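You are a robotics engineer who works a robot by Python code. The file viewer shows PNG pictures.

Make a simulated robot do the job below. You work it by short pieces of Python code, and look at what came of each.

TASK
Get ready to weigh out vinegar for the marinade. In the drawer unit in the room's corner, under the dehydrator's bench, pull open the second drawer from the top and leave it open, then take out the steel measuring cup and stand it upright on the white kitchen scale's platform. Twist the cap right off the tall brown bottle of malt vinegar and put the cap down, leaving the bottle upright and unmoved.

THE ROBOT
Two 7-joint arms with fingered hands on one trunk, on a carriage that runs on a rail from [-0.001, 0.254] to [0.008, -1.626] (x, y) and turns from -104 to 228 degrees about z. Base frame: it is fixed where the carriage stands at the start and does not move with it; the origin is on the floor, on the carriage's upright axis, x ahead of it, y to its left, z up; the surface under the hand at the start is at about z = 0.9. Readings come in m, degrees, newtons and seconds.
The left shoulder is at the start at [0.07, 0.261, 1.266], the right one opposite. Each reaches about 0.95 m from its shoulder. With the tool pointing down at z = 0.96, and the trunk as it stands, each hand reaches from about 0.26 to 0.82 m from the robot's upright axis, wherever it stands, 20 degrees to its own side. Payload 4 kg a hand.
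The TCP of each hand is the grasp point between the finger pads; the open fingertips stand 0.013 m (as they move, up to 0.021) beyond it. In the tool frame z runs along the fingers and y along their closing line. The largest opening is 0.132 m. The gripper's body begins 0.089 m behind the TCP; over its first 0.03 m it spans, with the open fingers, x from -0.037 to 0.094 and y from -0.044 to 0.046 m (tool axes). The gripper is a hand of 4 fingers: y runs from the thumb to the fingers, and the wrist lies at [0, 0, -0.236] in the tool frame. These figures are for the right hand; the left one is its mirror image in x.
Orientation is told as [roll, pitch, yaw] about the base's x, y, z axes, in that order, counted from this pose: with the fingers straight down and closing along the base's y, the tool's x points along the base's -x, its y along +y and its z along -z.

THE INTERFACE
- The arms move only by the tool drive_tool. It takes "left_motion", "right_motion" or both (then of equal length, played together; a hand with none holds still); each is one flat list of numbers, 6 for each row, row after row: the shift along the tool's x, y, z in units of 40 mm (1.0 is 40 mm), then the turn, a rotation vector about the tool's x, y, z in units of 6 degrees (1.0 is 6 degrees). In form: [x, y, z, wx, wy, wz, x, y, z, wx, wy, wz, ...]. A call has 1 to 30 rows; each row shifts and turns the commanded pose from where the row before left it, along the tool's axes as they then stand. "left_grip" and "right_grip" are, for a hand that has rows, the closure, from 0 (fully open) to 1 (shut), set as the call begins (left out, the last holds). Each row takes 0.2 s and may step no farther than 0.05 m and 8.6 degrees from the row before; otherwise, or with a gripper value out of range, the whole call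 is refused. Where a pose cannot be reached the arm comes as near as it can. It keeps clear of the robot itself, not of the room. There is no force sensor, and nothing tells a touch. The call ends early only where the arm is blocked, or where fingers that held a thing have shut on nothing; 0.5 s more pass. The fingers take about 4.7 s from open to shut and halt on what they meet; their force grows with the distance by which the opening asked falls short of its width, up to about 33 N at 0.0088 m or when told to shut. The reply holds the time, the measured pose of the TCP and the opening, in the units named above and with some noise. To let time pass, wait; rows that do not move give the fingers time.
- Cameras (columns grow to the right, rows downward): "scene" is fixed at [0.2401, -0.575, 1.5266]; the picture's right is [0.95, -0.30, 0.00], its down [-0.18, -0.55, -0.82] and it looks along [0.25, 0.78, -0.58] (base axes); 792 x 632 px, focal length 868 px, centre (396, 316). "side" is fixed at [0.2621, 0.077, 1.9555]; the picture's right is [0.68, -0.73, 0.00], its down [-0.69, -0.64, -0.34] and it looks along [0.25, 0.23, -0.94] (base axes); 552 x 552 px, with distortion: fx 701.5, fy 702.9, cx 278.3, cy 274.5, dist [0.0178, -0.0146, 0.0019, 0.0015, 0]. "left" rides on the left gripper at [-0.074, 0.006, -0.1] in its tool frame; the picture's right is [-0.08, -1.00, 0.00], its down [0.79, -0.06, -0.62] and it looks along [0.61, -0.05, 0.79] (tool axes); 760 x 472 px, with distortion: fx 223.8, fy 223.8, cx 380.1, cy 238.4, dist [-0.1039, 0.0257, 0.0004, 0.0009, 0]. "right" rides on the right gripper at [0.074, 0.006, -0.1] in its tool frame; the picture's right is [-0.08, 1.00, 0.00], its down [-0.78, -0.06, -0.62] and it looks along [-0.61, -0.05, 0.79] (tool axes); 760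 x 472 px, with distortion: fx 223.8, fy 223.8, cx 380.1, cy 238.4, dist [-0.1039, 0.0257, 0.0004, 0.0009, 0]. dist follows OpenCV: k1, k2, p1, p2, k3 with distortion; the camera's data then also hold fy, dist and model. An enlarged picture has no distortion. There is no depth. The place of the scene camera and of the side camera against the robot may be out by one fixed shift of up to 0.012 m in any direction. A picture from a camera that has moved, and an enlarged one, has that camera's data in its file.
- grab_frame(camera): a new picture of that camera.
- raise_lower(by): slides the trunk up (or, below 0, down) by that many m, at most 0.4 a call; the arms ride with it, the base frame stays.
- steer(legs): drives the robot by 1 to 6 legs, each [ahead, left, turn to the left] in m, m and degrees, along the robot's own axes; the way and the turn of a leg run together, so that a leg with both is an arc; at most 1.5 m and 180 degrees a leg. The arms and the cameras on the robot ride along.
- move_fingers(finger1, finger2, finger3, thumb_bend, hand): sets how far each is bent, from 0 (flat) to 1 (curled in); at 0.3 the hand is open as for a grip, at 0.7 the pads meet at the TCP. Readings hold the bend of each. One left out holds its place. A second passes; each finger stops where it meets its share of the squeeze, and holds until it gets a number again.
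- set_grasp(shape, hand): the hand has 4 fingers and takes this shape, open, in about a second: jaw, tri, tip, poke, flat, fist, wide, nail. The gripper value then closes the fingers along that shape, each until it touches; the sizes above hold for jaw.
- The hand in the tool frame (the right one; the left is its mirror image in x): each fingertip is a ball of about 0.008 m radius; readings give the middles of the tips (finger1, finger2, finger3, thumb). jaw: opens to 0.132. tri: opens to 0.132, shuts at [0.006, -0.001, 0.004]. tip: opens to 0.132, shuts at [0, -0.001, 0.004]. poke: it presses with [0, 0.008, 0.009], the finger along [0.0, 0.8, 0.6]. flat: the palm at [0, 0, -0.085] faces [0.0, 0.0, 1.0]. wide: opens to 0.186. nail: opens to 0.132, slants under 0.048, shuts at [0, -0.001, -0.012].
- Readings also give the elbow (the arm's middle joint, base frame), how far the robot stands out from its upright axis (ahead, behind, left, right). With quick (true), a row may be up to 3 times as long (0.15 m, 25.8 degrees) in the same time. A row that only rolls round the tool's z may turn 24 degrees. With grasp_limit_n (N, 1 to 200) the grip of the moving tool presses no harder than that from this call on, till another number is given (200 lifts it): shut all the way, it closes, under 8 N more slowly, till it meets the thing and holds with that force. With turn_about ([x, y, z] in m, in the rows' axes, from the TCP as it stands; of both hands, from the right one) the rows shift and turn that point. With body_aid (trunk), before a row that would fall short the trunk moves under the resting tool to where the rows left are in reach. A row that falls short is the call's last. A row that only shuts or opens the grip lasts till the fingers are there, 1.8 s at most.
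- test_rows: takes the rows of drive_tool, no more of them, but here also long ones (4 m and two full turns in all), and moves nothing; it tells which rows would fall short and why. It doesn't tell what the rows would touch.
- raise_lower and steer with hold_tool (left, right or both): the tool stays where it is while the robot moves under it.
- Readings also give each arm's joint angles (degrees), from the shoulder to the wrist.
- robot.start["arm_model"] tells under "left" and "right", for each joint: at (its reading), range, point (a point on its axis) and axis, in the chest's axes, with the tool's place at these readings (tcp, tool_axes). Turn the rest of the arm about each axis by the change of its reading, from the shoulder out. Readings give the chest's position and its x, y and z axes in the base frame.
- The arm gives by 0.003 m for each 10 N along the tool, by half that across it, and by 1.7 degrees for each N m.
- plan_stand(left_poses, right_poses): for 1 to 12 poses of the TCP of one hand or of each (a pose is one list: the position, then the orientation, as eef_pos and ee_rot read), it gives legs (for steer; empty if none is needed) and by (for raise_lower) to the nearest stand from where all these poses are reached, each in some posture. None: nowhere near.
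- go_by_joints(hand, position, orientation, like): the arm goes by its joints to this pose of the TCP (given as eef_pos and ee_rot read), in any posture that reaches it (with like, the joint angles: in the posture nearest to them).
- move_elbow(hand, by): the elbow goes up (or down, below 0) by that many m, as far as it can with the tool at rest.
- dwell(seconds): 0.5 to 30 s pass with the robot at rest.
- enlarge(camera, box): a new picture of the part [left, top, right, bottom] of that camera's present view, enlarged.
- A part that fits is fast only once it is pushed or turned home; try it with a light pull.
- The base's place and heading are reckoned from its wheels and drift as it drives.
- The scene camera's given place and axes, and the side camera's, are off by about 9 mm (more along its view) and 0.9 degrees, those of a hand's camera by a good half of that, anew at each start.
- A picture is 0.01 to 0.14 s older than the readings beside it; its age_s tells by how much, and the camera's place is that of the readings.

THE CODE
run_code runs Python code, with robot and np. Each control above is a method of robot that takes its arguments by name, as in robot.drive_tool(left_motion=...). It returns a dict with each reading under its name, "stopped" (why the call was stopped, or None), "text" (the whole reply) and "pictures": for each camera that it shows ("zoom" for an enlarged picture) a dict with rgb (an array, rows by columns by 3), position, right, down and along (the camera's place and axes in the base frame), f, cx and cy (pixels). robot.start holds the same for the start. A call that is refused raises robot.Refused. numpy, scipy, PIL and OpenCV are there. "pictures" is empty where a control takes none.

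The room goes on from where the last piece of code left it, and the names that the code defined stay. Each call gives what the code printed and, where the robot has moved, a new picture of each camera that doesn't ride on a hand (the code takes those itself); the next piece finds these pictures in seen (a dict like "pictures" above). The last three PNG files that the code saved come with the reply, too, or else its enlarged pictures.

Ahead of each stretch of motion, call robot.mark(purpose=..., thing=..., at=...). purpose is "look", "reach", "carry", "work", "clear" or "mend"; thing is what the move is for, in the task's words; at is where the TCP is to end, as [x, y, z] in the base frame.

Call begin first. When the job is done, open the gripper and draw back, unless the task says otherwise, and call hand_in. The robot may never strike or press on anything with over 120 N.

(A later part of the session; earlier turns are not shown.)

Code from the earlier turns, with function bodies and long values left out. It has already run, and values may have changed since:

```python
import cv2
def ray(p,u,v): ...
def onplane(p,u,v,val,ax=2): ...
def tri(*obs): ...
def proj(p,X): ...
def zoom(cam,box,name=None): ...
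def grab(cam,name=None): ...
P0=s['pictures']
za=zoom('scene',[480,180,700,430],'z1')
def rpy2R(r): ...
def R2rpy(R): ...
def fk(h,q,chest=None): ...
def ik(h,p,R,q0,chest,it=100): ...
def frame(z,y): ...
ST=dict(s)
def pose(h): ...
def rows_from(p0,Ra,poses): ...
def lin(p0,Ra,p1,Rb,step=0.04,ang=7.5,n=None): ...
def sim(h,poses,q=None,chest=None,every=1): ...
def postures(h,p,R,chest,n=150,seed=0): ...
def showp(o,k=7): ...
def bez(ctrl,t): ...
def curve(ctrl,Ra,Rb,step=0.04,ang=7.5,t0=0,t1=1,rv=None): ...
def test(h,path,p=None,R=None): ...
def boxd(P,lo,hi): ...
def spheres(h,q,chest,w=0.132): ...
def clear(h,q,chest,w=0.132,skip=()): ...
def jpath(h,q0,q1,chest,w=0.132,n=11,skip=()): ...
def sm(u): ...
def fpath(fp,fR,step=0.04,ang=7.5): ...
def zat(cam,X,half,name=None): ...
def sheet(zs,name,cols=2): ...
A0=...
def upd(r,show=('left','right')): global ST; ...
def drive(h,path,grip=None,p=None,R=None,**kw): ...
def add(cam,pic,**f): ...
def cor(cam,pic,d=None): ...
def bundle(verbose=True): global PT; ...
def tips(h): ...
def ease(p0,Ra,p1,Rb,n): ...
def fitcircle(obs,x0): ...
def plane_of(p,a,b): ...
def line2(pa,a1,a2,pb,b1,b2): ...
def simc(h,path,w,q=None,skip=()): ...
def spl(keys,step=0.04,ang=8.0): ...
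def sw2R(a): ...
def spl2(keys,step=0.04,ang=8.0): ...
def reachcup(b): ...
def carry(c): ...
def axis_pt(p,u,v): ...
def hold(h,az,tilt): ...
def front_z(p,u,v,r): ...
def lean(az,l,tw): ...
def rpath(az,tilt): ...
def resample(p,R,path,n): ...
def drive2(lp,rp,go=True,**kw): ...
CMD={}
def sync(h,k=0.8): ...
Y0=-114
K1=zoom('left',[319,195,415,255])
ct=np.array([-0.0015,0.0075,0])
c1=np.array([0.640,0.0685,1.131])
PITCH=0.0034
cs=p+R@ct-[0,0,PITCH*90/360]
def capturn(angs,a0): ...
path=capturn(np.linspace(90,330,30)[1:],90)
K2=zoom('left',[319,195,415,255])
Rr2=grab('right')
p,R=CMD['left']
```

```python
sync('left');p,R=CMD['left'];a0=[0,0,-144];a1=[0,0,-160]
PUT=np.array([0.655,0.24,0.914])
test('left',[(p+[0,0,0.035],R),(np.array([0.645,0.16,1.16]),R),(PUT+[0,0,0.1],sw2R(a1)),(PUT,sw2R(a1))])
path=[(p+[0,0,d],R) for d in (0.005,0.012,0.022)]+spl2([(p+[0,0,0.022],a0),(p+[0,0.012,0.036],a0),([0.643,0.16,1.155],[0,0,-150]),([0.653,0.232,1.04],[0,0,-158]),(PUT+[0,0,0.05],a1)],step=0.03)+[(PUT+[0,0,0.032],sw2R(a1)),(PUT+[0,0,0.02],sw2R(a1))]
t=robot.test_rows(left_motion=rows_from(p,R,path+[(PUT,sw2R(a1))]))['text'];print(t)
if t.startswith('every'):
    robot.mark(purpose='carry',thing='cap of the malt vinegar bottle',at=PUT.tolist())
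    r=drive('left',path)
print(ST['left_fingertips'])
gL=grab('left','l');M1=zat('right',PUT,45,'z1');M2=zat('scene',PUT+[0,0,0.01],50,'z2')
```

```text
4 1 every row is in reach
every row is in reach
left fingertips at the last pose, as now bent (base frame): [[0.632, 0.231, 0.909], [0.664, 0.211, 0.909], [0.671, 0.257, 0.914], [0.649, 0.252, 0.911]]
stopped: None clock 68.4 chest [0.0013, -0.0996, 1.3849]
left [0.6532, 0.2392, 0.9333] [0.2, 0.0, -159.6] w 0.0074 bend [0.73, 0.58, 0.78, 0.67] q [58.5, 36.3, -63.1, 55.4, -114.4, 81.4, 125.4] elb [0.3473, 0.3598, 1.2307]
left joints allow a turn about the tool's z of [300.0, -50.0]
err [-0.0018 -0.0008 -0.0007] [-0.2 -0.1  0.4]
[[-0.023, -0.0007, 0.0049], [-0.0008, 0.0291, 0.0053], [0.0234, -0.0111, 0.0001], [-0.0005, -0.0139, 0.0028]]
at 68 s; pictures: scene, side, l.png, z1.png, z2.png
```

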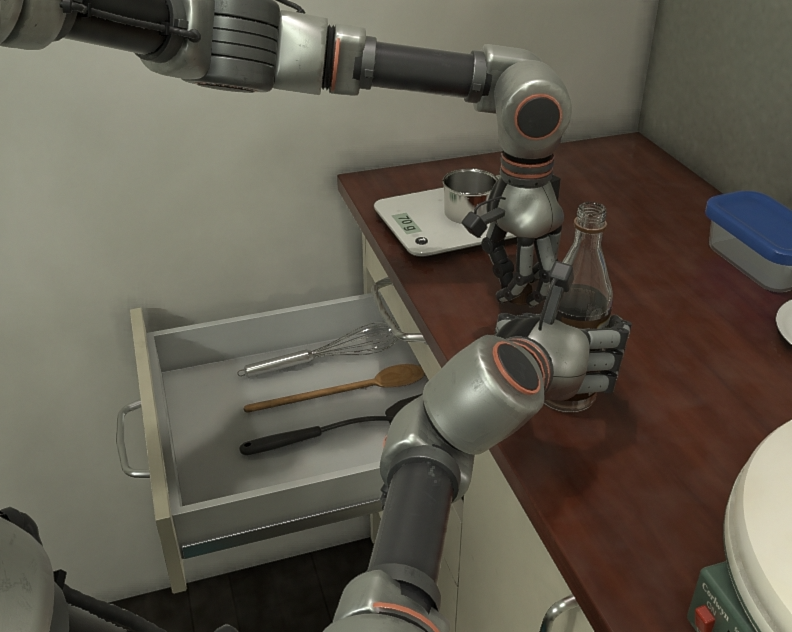

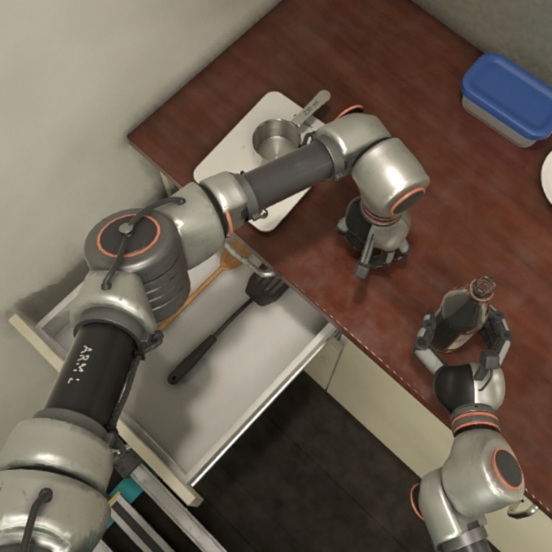

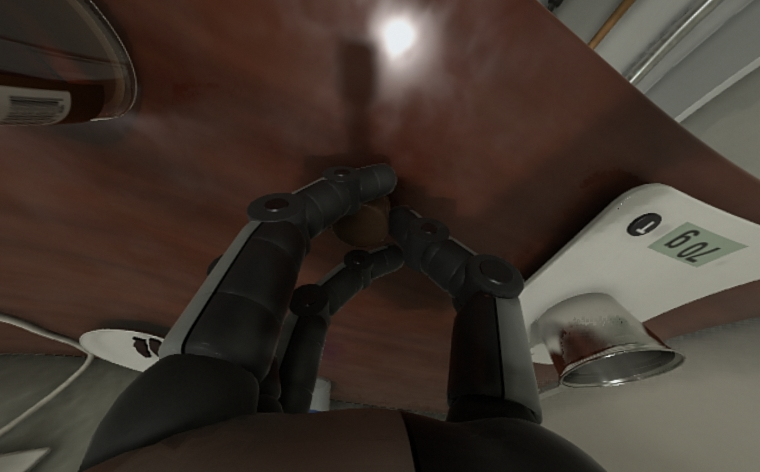

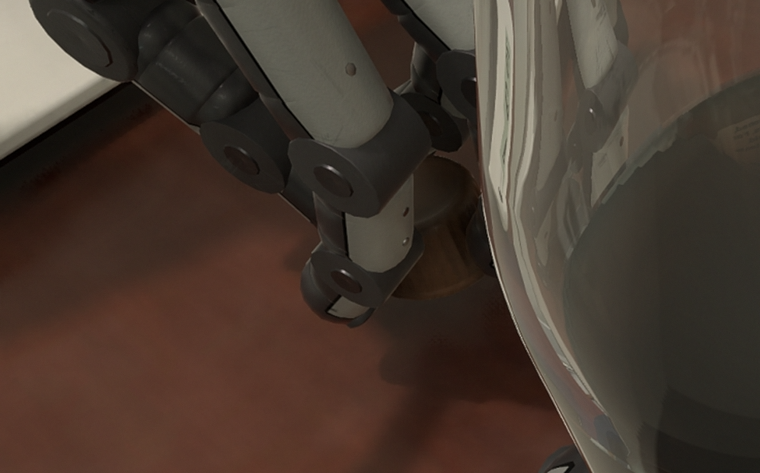

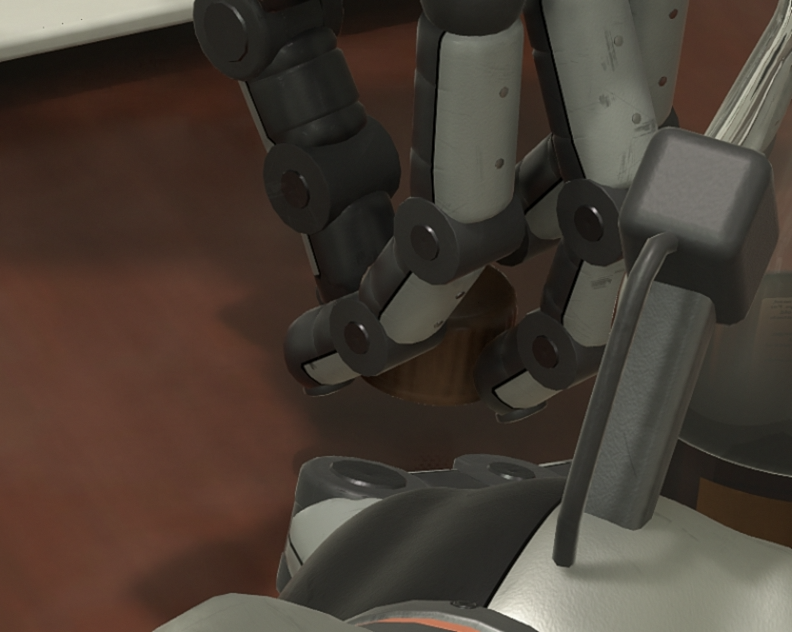

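```python
gl=cor('left',gL);a1s=cor('left',A0['left'])
print(line2(gl,(549,10),(700,140),a1s,(131,406),(759,457)))
print('T',tri((gl,644,224),(cor('side',A0['side']),272,410),(cor('scene',A0['scene']),274,417)))
def ortho(p,z,x0,x1,y0,y1,res=0.001):
    xs,ys=np.meshgrid(np.arange(x0,x1,res),np.arange(y0,y1,res));uv=proj(p,np.c_[xs.ravel(),ys.ravel(),np.full(xs.size,z)]).astype(np.float32)
    im=cv2.remap(p['rgb'].astype(np.float32),uv[:,0].reshape(xs.shape),uv[:,1].reshape(xs.shape),cv2.INTER_LINEAR)
    g=np.log(im.sum(2)+5);return cv2.GaussianBlur(g,(0,0),1.5)-cv2.GaussianBlur(g,(0,0),6)
for ref in (cor('left',P0['left']),cor('right',P0['right']),cor('scene',za)):
    sc=[(round(z,3),round(float(np.corrcoef(ortho(gl,z,0.62,0.72,0.12,0.165).ravel(),ortho(ref,z,0.62,0.72,0.12,0.165).ravel())[0,1]),2)) for z in np.arange(0.888,0.909,0.002)]
    print([(float(a),b) for a,b in sc])
```

```text
[array([0.5432, 0.2632, 0.9168]), array([0.5424, 0.3759, 0.9141])]
T (array([0.5856, 0.4059, 0.9179]), [0.0014, 0.0011, 0.0005])
[(0.888, 0.21), (0.89, 0.24), (0.892, 0.27), (0.894, 0.29), (0.896, 0.28), (0.898, 0.24), (0.9, 0.18), (0.902, 0.11), (0.904, 0.04), (0.906, -0.0), (0.908, -0.03)]
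[(0.888, 0.05), (0.89, 0.06), (0.892, 0.08), (0.894, 0.12), (0.896, 0.16), (0.898, 0.21), (0.9, 0.24), (0.902, 0.25), (0.904, 0.25), (0.906, 0.24), (0.908, 0.22)]
[(0.888, -0.06), (0.89, -0.02), (0.892, 0.01), (0.894, 0.03), (0.896, -0.02), (0.898, 0.02), (0.9, 0.05), (0.902, -0.0), (0.904, -0.04), (0.906, -0.05), (0.908, -0.14)]
at 68 s; pictures: none, as the robot has not moved
```

```python
sync('left');p,R=CMD['left'];T=np.array([p[0],p[1],0.9112])
robot.mark(purpose='carry',thing='cap of the malt vinegar bottle',at=T.tolist())
r=drive('left',[(p+(T-p)*u,R) for u in (0.35,0.65,0.85,0.95,1)])
print(ST['left_fingertips'])
gL=grab('left','l');M1=zat('right',PUT,45,'z1');M2=zat('scene',PUT+[0,0,0.01],50,'z2')
```

```text
stopped: None clock 69.9 chest [-0.0008, -0.0992, 1.3859]
left [0.6532, 0.2387, 0.9138] [0.2, 0.1, -159.6] w 0.0084 bend [0.74, 0.58, 0.8, 0.67] q [57.3, 35.1, -63.2, 52.9, -114.7, 79.0, 124.2] elb [0.3485, 0.3528, 1.2272]
left joints allow a turn about the tool's z of [290.0, -50.0]
err [-0.0004 -0.0007  0.0026] [-0.2 -0.2  0.4]
[[-0.0232, -0.0023, 0.0039], [-0.0006, 0.0286, 0.0054], [0.024, -0.0138, -0.0026], [-0.0005, -0.0139, 0.0028]]
at 70 s; pictures: scene, side, l.png, z1.png, z2.png
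```

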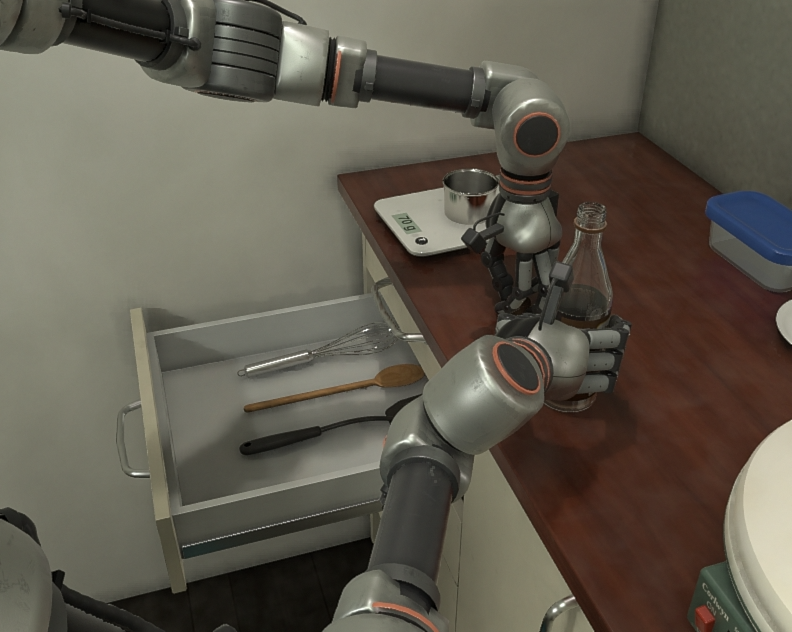

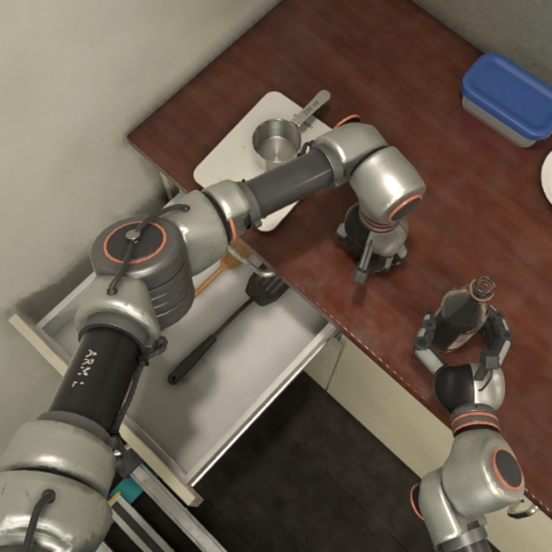

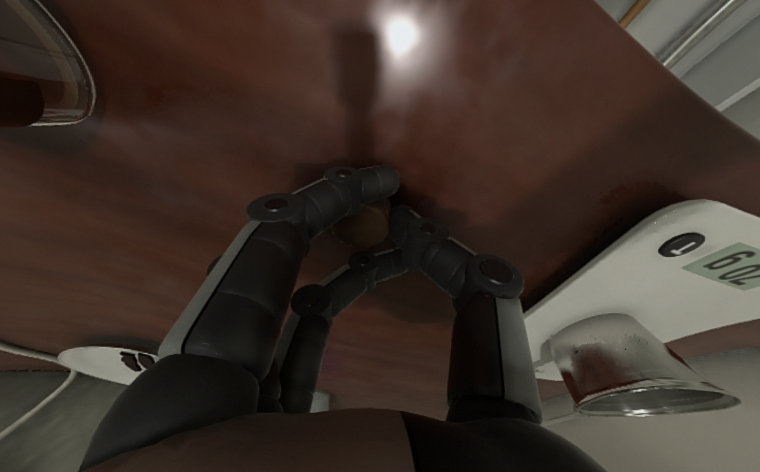

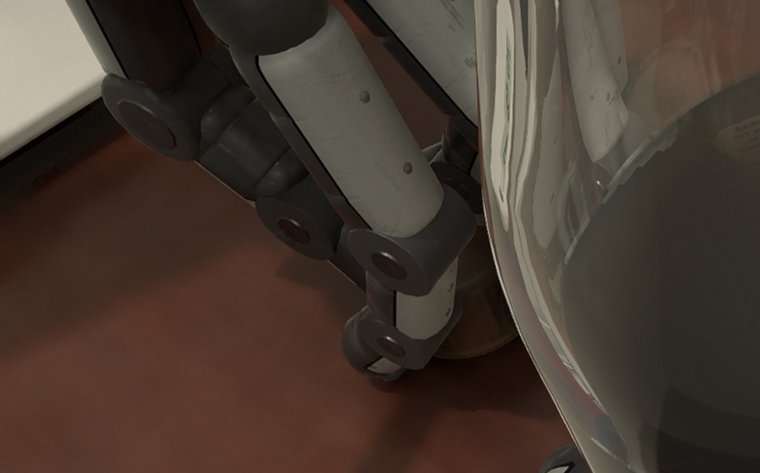

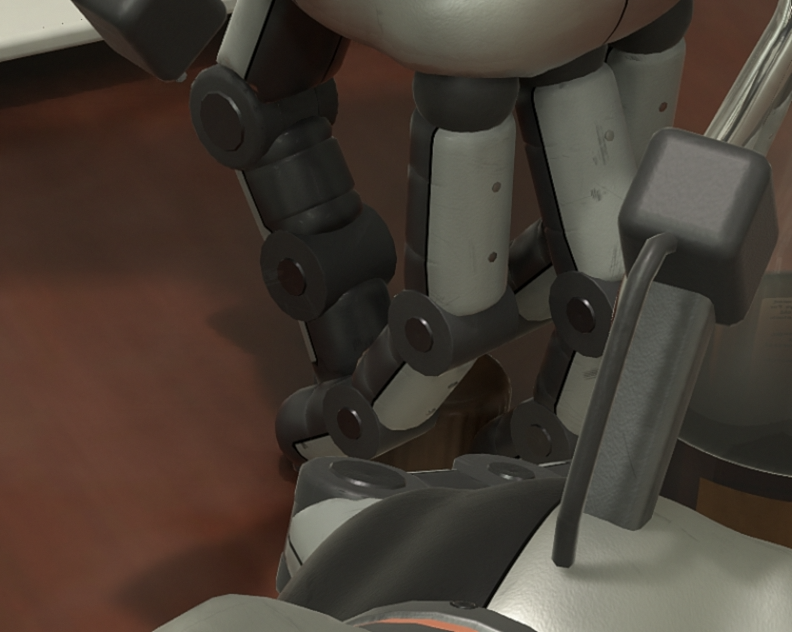

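```python
robot.mark(purpose='clear',thing='cap of the malt vinegar bottle',at=[0.62,0.25,1.10])
r=upd(robot.move_fingers(finger1=0.52,finger3=0.52,hand='left'),('left',))
print(ST['left_fingertips'])
gL=grab('left','l')
```

```text
stopped: None clock 70.9 chest [-0.0008, -0.099, 1.3859]
left [0.6538, 0.2391, 0.9144] [0.1, -0.1, -159.7] w 0.0161 bend [0.7, 0.57, 0.66, 0.67] q [57.3, 35.1, -63.2, 52.7, -114.7, 79.2, 124.0] elb [0.3485, 0.3528, 1.2272]
[[-0.0234, 0.0084, 0.005], [0.0001, 0.0305, 0.005], [0.0228, 0.0143, 0.005], [-0.0001, -0.0117, 0.0017]]
at 71 s; pictures: scene, side, l.png
```

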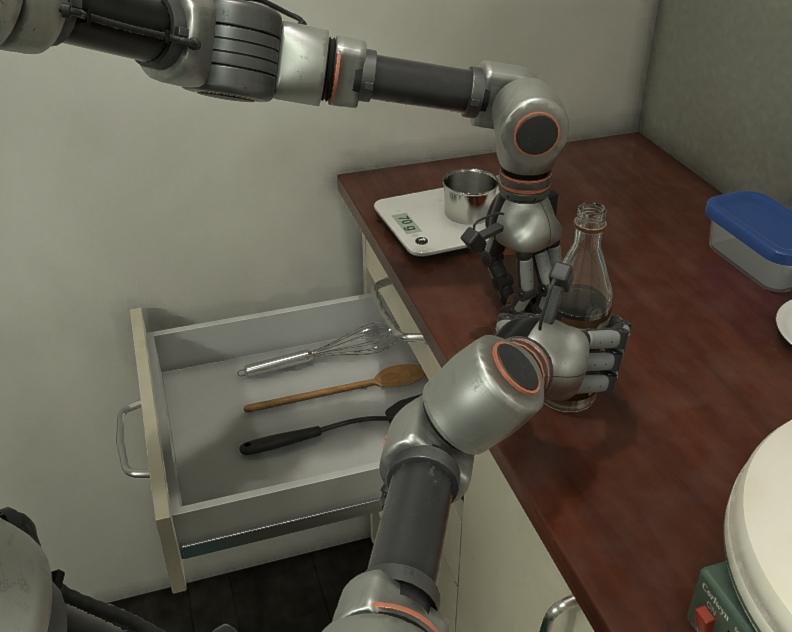

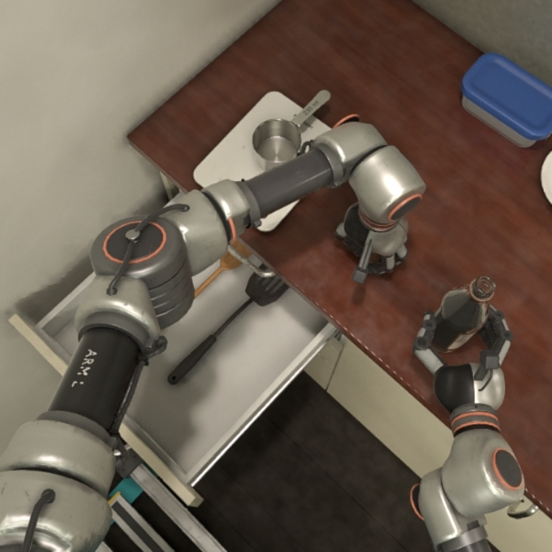

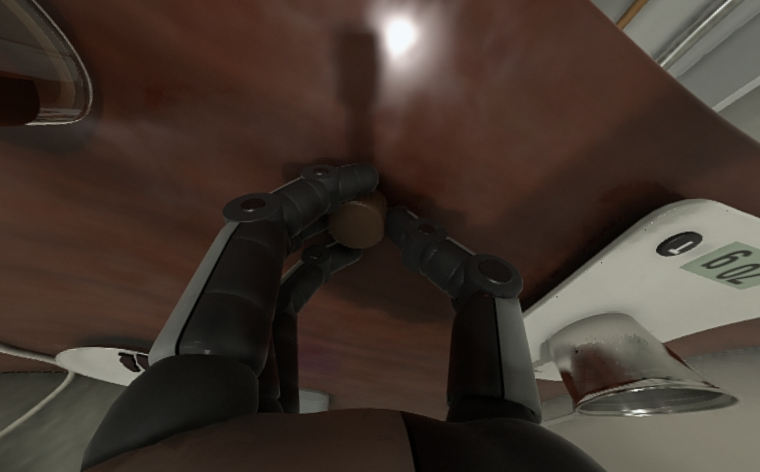

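```python
r=upd(robot.drive_tool(left_motion=[0]*6,right_motion=[0]*6,left_grip=0.42,right_grip=0.18))
print(ST['left_fingertips'],ST['right_fingertips'])
gL=grab('left','l');gR=grab('right','r')
```

```text
stopped: None clock 74.8 chest [-0.001, -0.0994, 1.3859]
left [0.6535, 0.2377, 0.913] [0.5, 0.1, -159.7] w 0.0835 bend [0.44, 0.43, 0.44, 0.46] q [57.3, 35.0, -63.2, 52.7, -114.7, 79.0, 124.1] elb [0.3485, 0.3528, 1.2272]
right [0.6372, 0.0651, 0.9873] [0.0, 70.0, -138.0] w 0.1064 bend [0.37, 0.38, 0.37, 0.38] q [30.5, 3.0, -68.4, 75.5, -20.6, -25.4, 144.5] elb [0.2693, -0.3497, 1.0679]
left joints allow a turn about the tool's z of [290.0, -50.0]
right joints allow a turn about the tool's z of [60.0, -360.0]
[[-0.0236, 0.0524, 0.0046], [0.0002, 0.0525, 0.0048], [0.0227, 0.0511, 0.0059], [0.0005, -0.048, 0.0036]] [[0.0228, 0.0616, 0.005], [-0.0003, 0.0626, 0.0052], [-0.0225, 0.0618, 0.0059], [0.0009, -0.0628, 0.0036]]
at 75 s; pictures: scene, side, l.png, r.png
```

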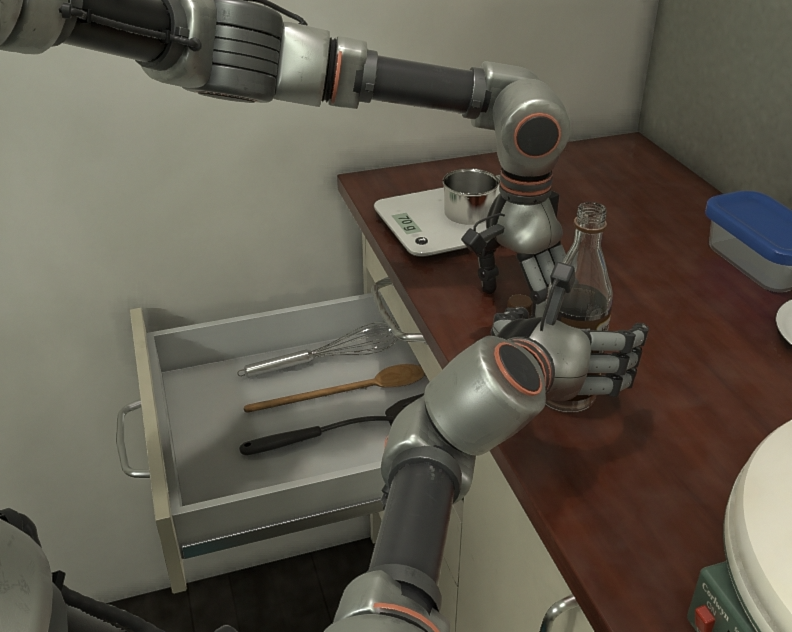

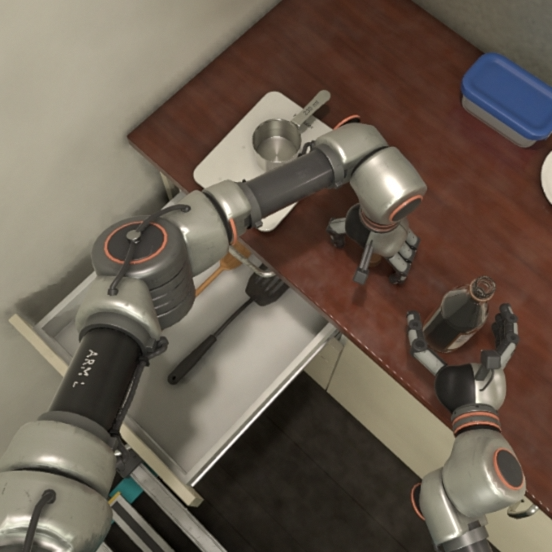

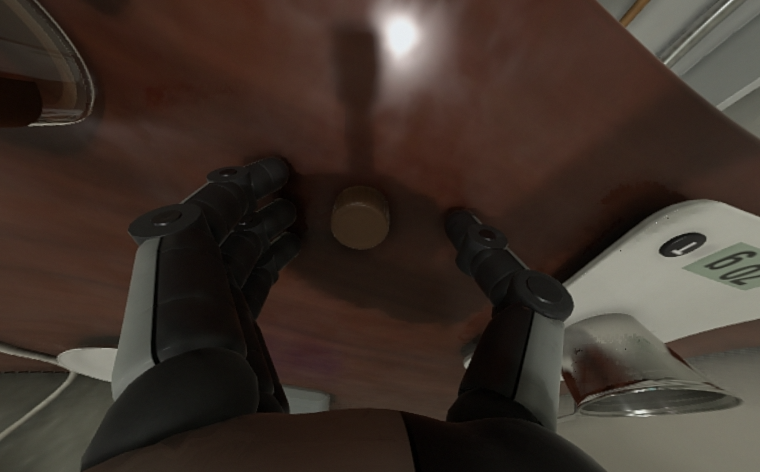

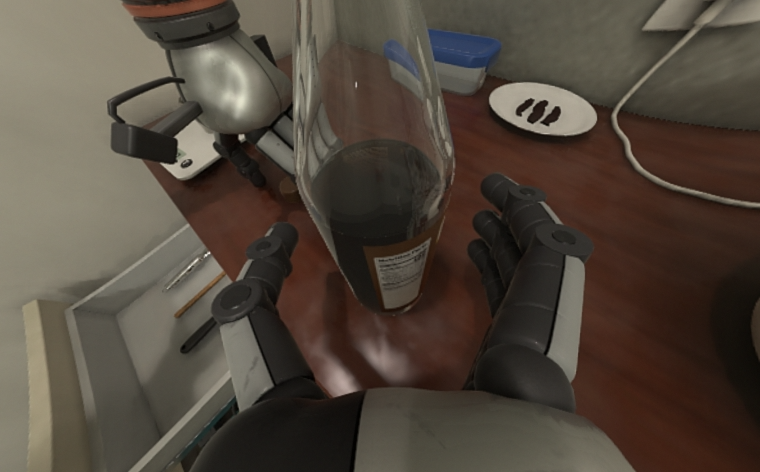

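```python
CMD={};pl,Rl=pose('left');pr,Rr=pose('right')
le=np.array([0.59,0.27,1.09]);re=pr-Rr[:,2]*0.16
lp=curve([pl,pl+[0,0,0.11],le],Rl,Rl,step=0.025)
rp=ease(pr,Rr,re,Rr,len(lp))
simc('right',rp,0.11,skip=('bottle',))
robot.mark(purpose='clear',thing='malt vinegar bottle and its cap',at=le.tolist())
r=drive2(lp,rp,left_grip=0.1,right_grip=0.0)
N1=zoom('scene',[480,180,700,430],'z1');N2=zoom('scene',[370,130,570,290],'z2')
```

```text
0 [0.63  0.059 0.991] [   0.   70. -138.] [ 30.   5. -69.  78. -20. -27. 144.] 0.0 [ 0.27 -0.36  1.07] (0.053, 'fing', 'top')
1 [0.617 0.047 0.997] [   0.   70. -138.] [ 29.   7. -69.  83. -20. -29. 144.] 0.0 [ 0.26 -0.38  1.07] (0.06, 'fing', 'top')
2 [0.6   0.032 1.005] [   0.   70. -138.] [ 28.  10. -70.  89. -19. -32. 144.] 0.0 [ 0.25 -0.4   1.06] (0.068, 'fing', 'top')
3 [0.581 0.015 1.015] [   0.   70. -138.] [ 27.  14. -71.  96. -19. -35. 144.] 0.0 [ 0.25 -0.42  1.06] (0.072, 'hand', 'dehyd')
4 [ 0.562 -0.002  1.024] [   0.   70. -138.] [ 26.  17. -71. 102. -19. -37. 144.] 0.0 [ 0.24 -0.44  1.06] (0.071, 'hand', 'dehyd')
5 [ 0.545 -0.018  1.032] [   0.   70. -138.] [ 25.  20. -71. 107. -20. -39. 144.] 0.0 [ 0.23 -0.46  1.06] (0.069, 'fing', 'dehyd')
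6 [ 0.533 -0.029  1.039] [   0.   70. -138.] [ 24.  22. -71. 110. -20. -40. 143.] 0.0 [ 0.22 -0.47  1.06] (0.064, 'fing', 'dehyd')
7 [ 0.525 -0.036  1.042] [   0.   70. -138.] [ 23.  24. -72. 112. -20. -41. 143.] 0.0001 [ 0.22 -0.48  1.06] (0.063, 'fing', 'dehyd')
8 every row is in reach
stopped: None clock 77.5 chest [0.0015, -0.0983, 1.3857]
left [0.5912, 0.2691, 1.0889] [0.1, 0.0, -159.6] w 0.1195 bend [0.34, 0.34, 0.34, 0.34] q [64.6, 51.9, -59.4, 81.5, -106.8, 97.2, 134.8] elb [0.3056, 0.4379, 1.2926]
right [0.5269, -0.036, 1.0417] [0.0, 70.0, -138.0] w 0.1313 bend [0.3, 0.3, 0.3, 0.28] q [22.7, 23.4, -71.3, 112.4, -19.8, -41.2, 142.9] elb [0.2151, -0.4837, 1.064]
left joints allow a turn about the tool's z of [300.0, -40.0]
right joints allow a turn about the tool's z of [90.0, -360.0]
err left [ 0.0012 -0.0009 -0.0011]
err right [ 0.0014 -0.0005 -0.0003]
at 78 s; pictures: scene, side, z1.png, z2.png
```

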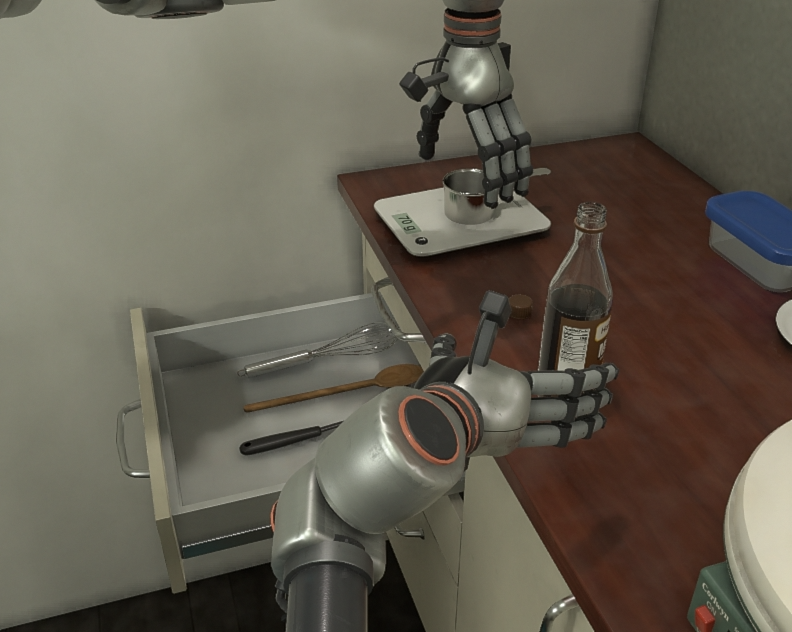

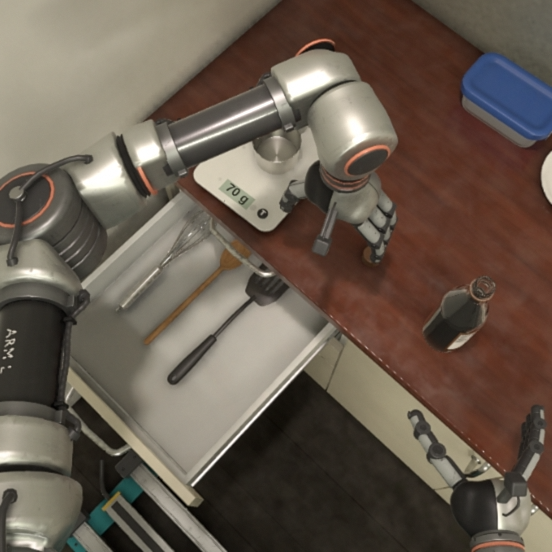

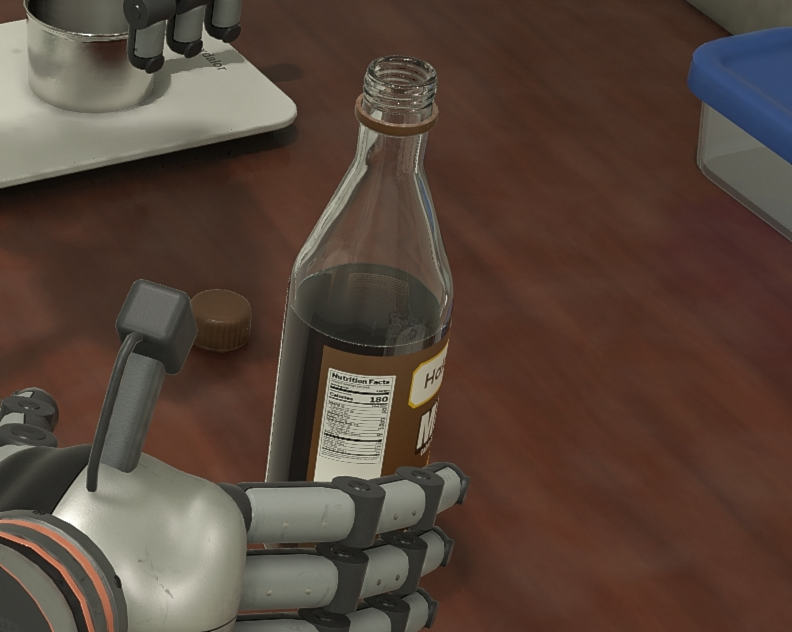

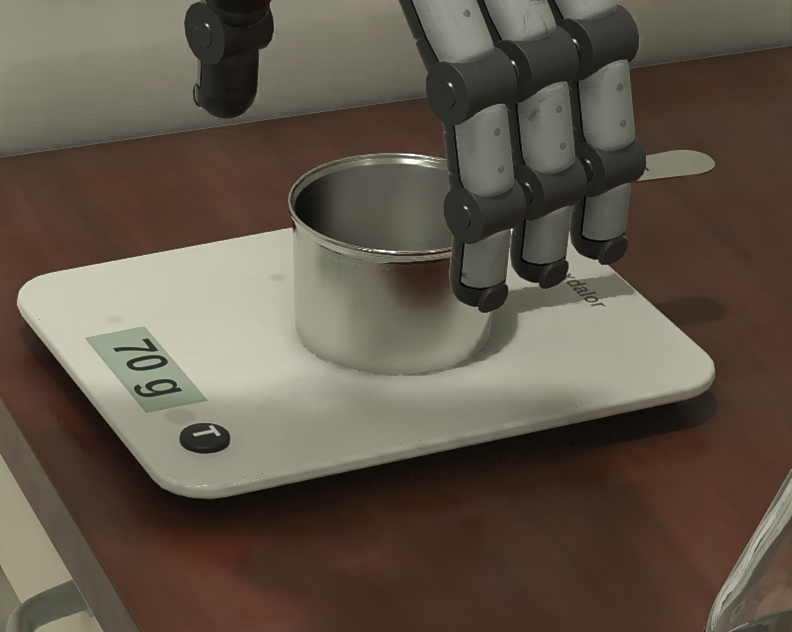

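Request:
hand_in()

```text
Handed in.
```

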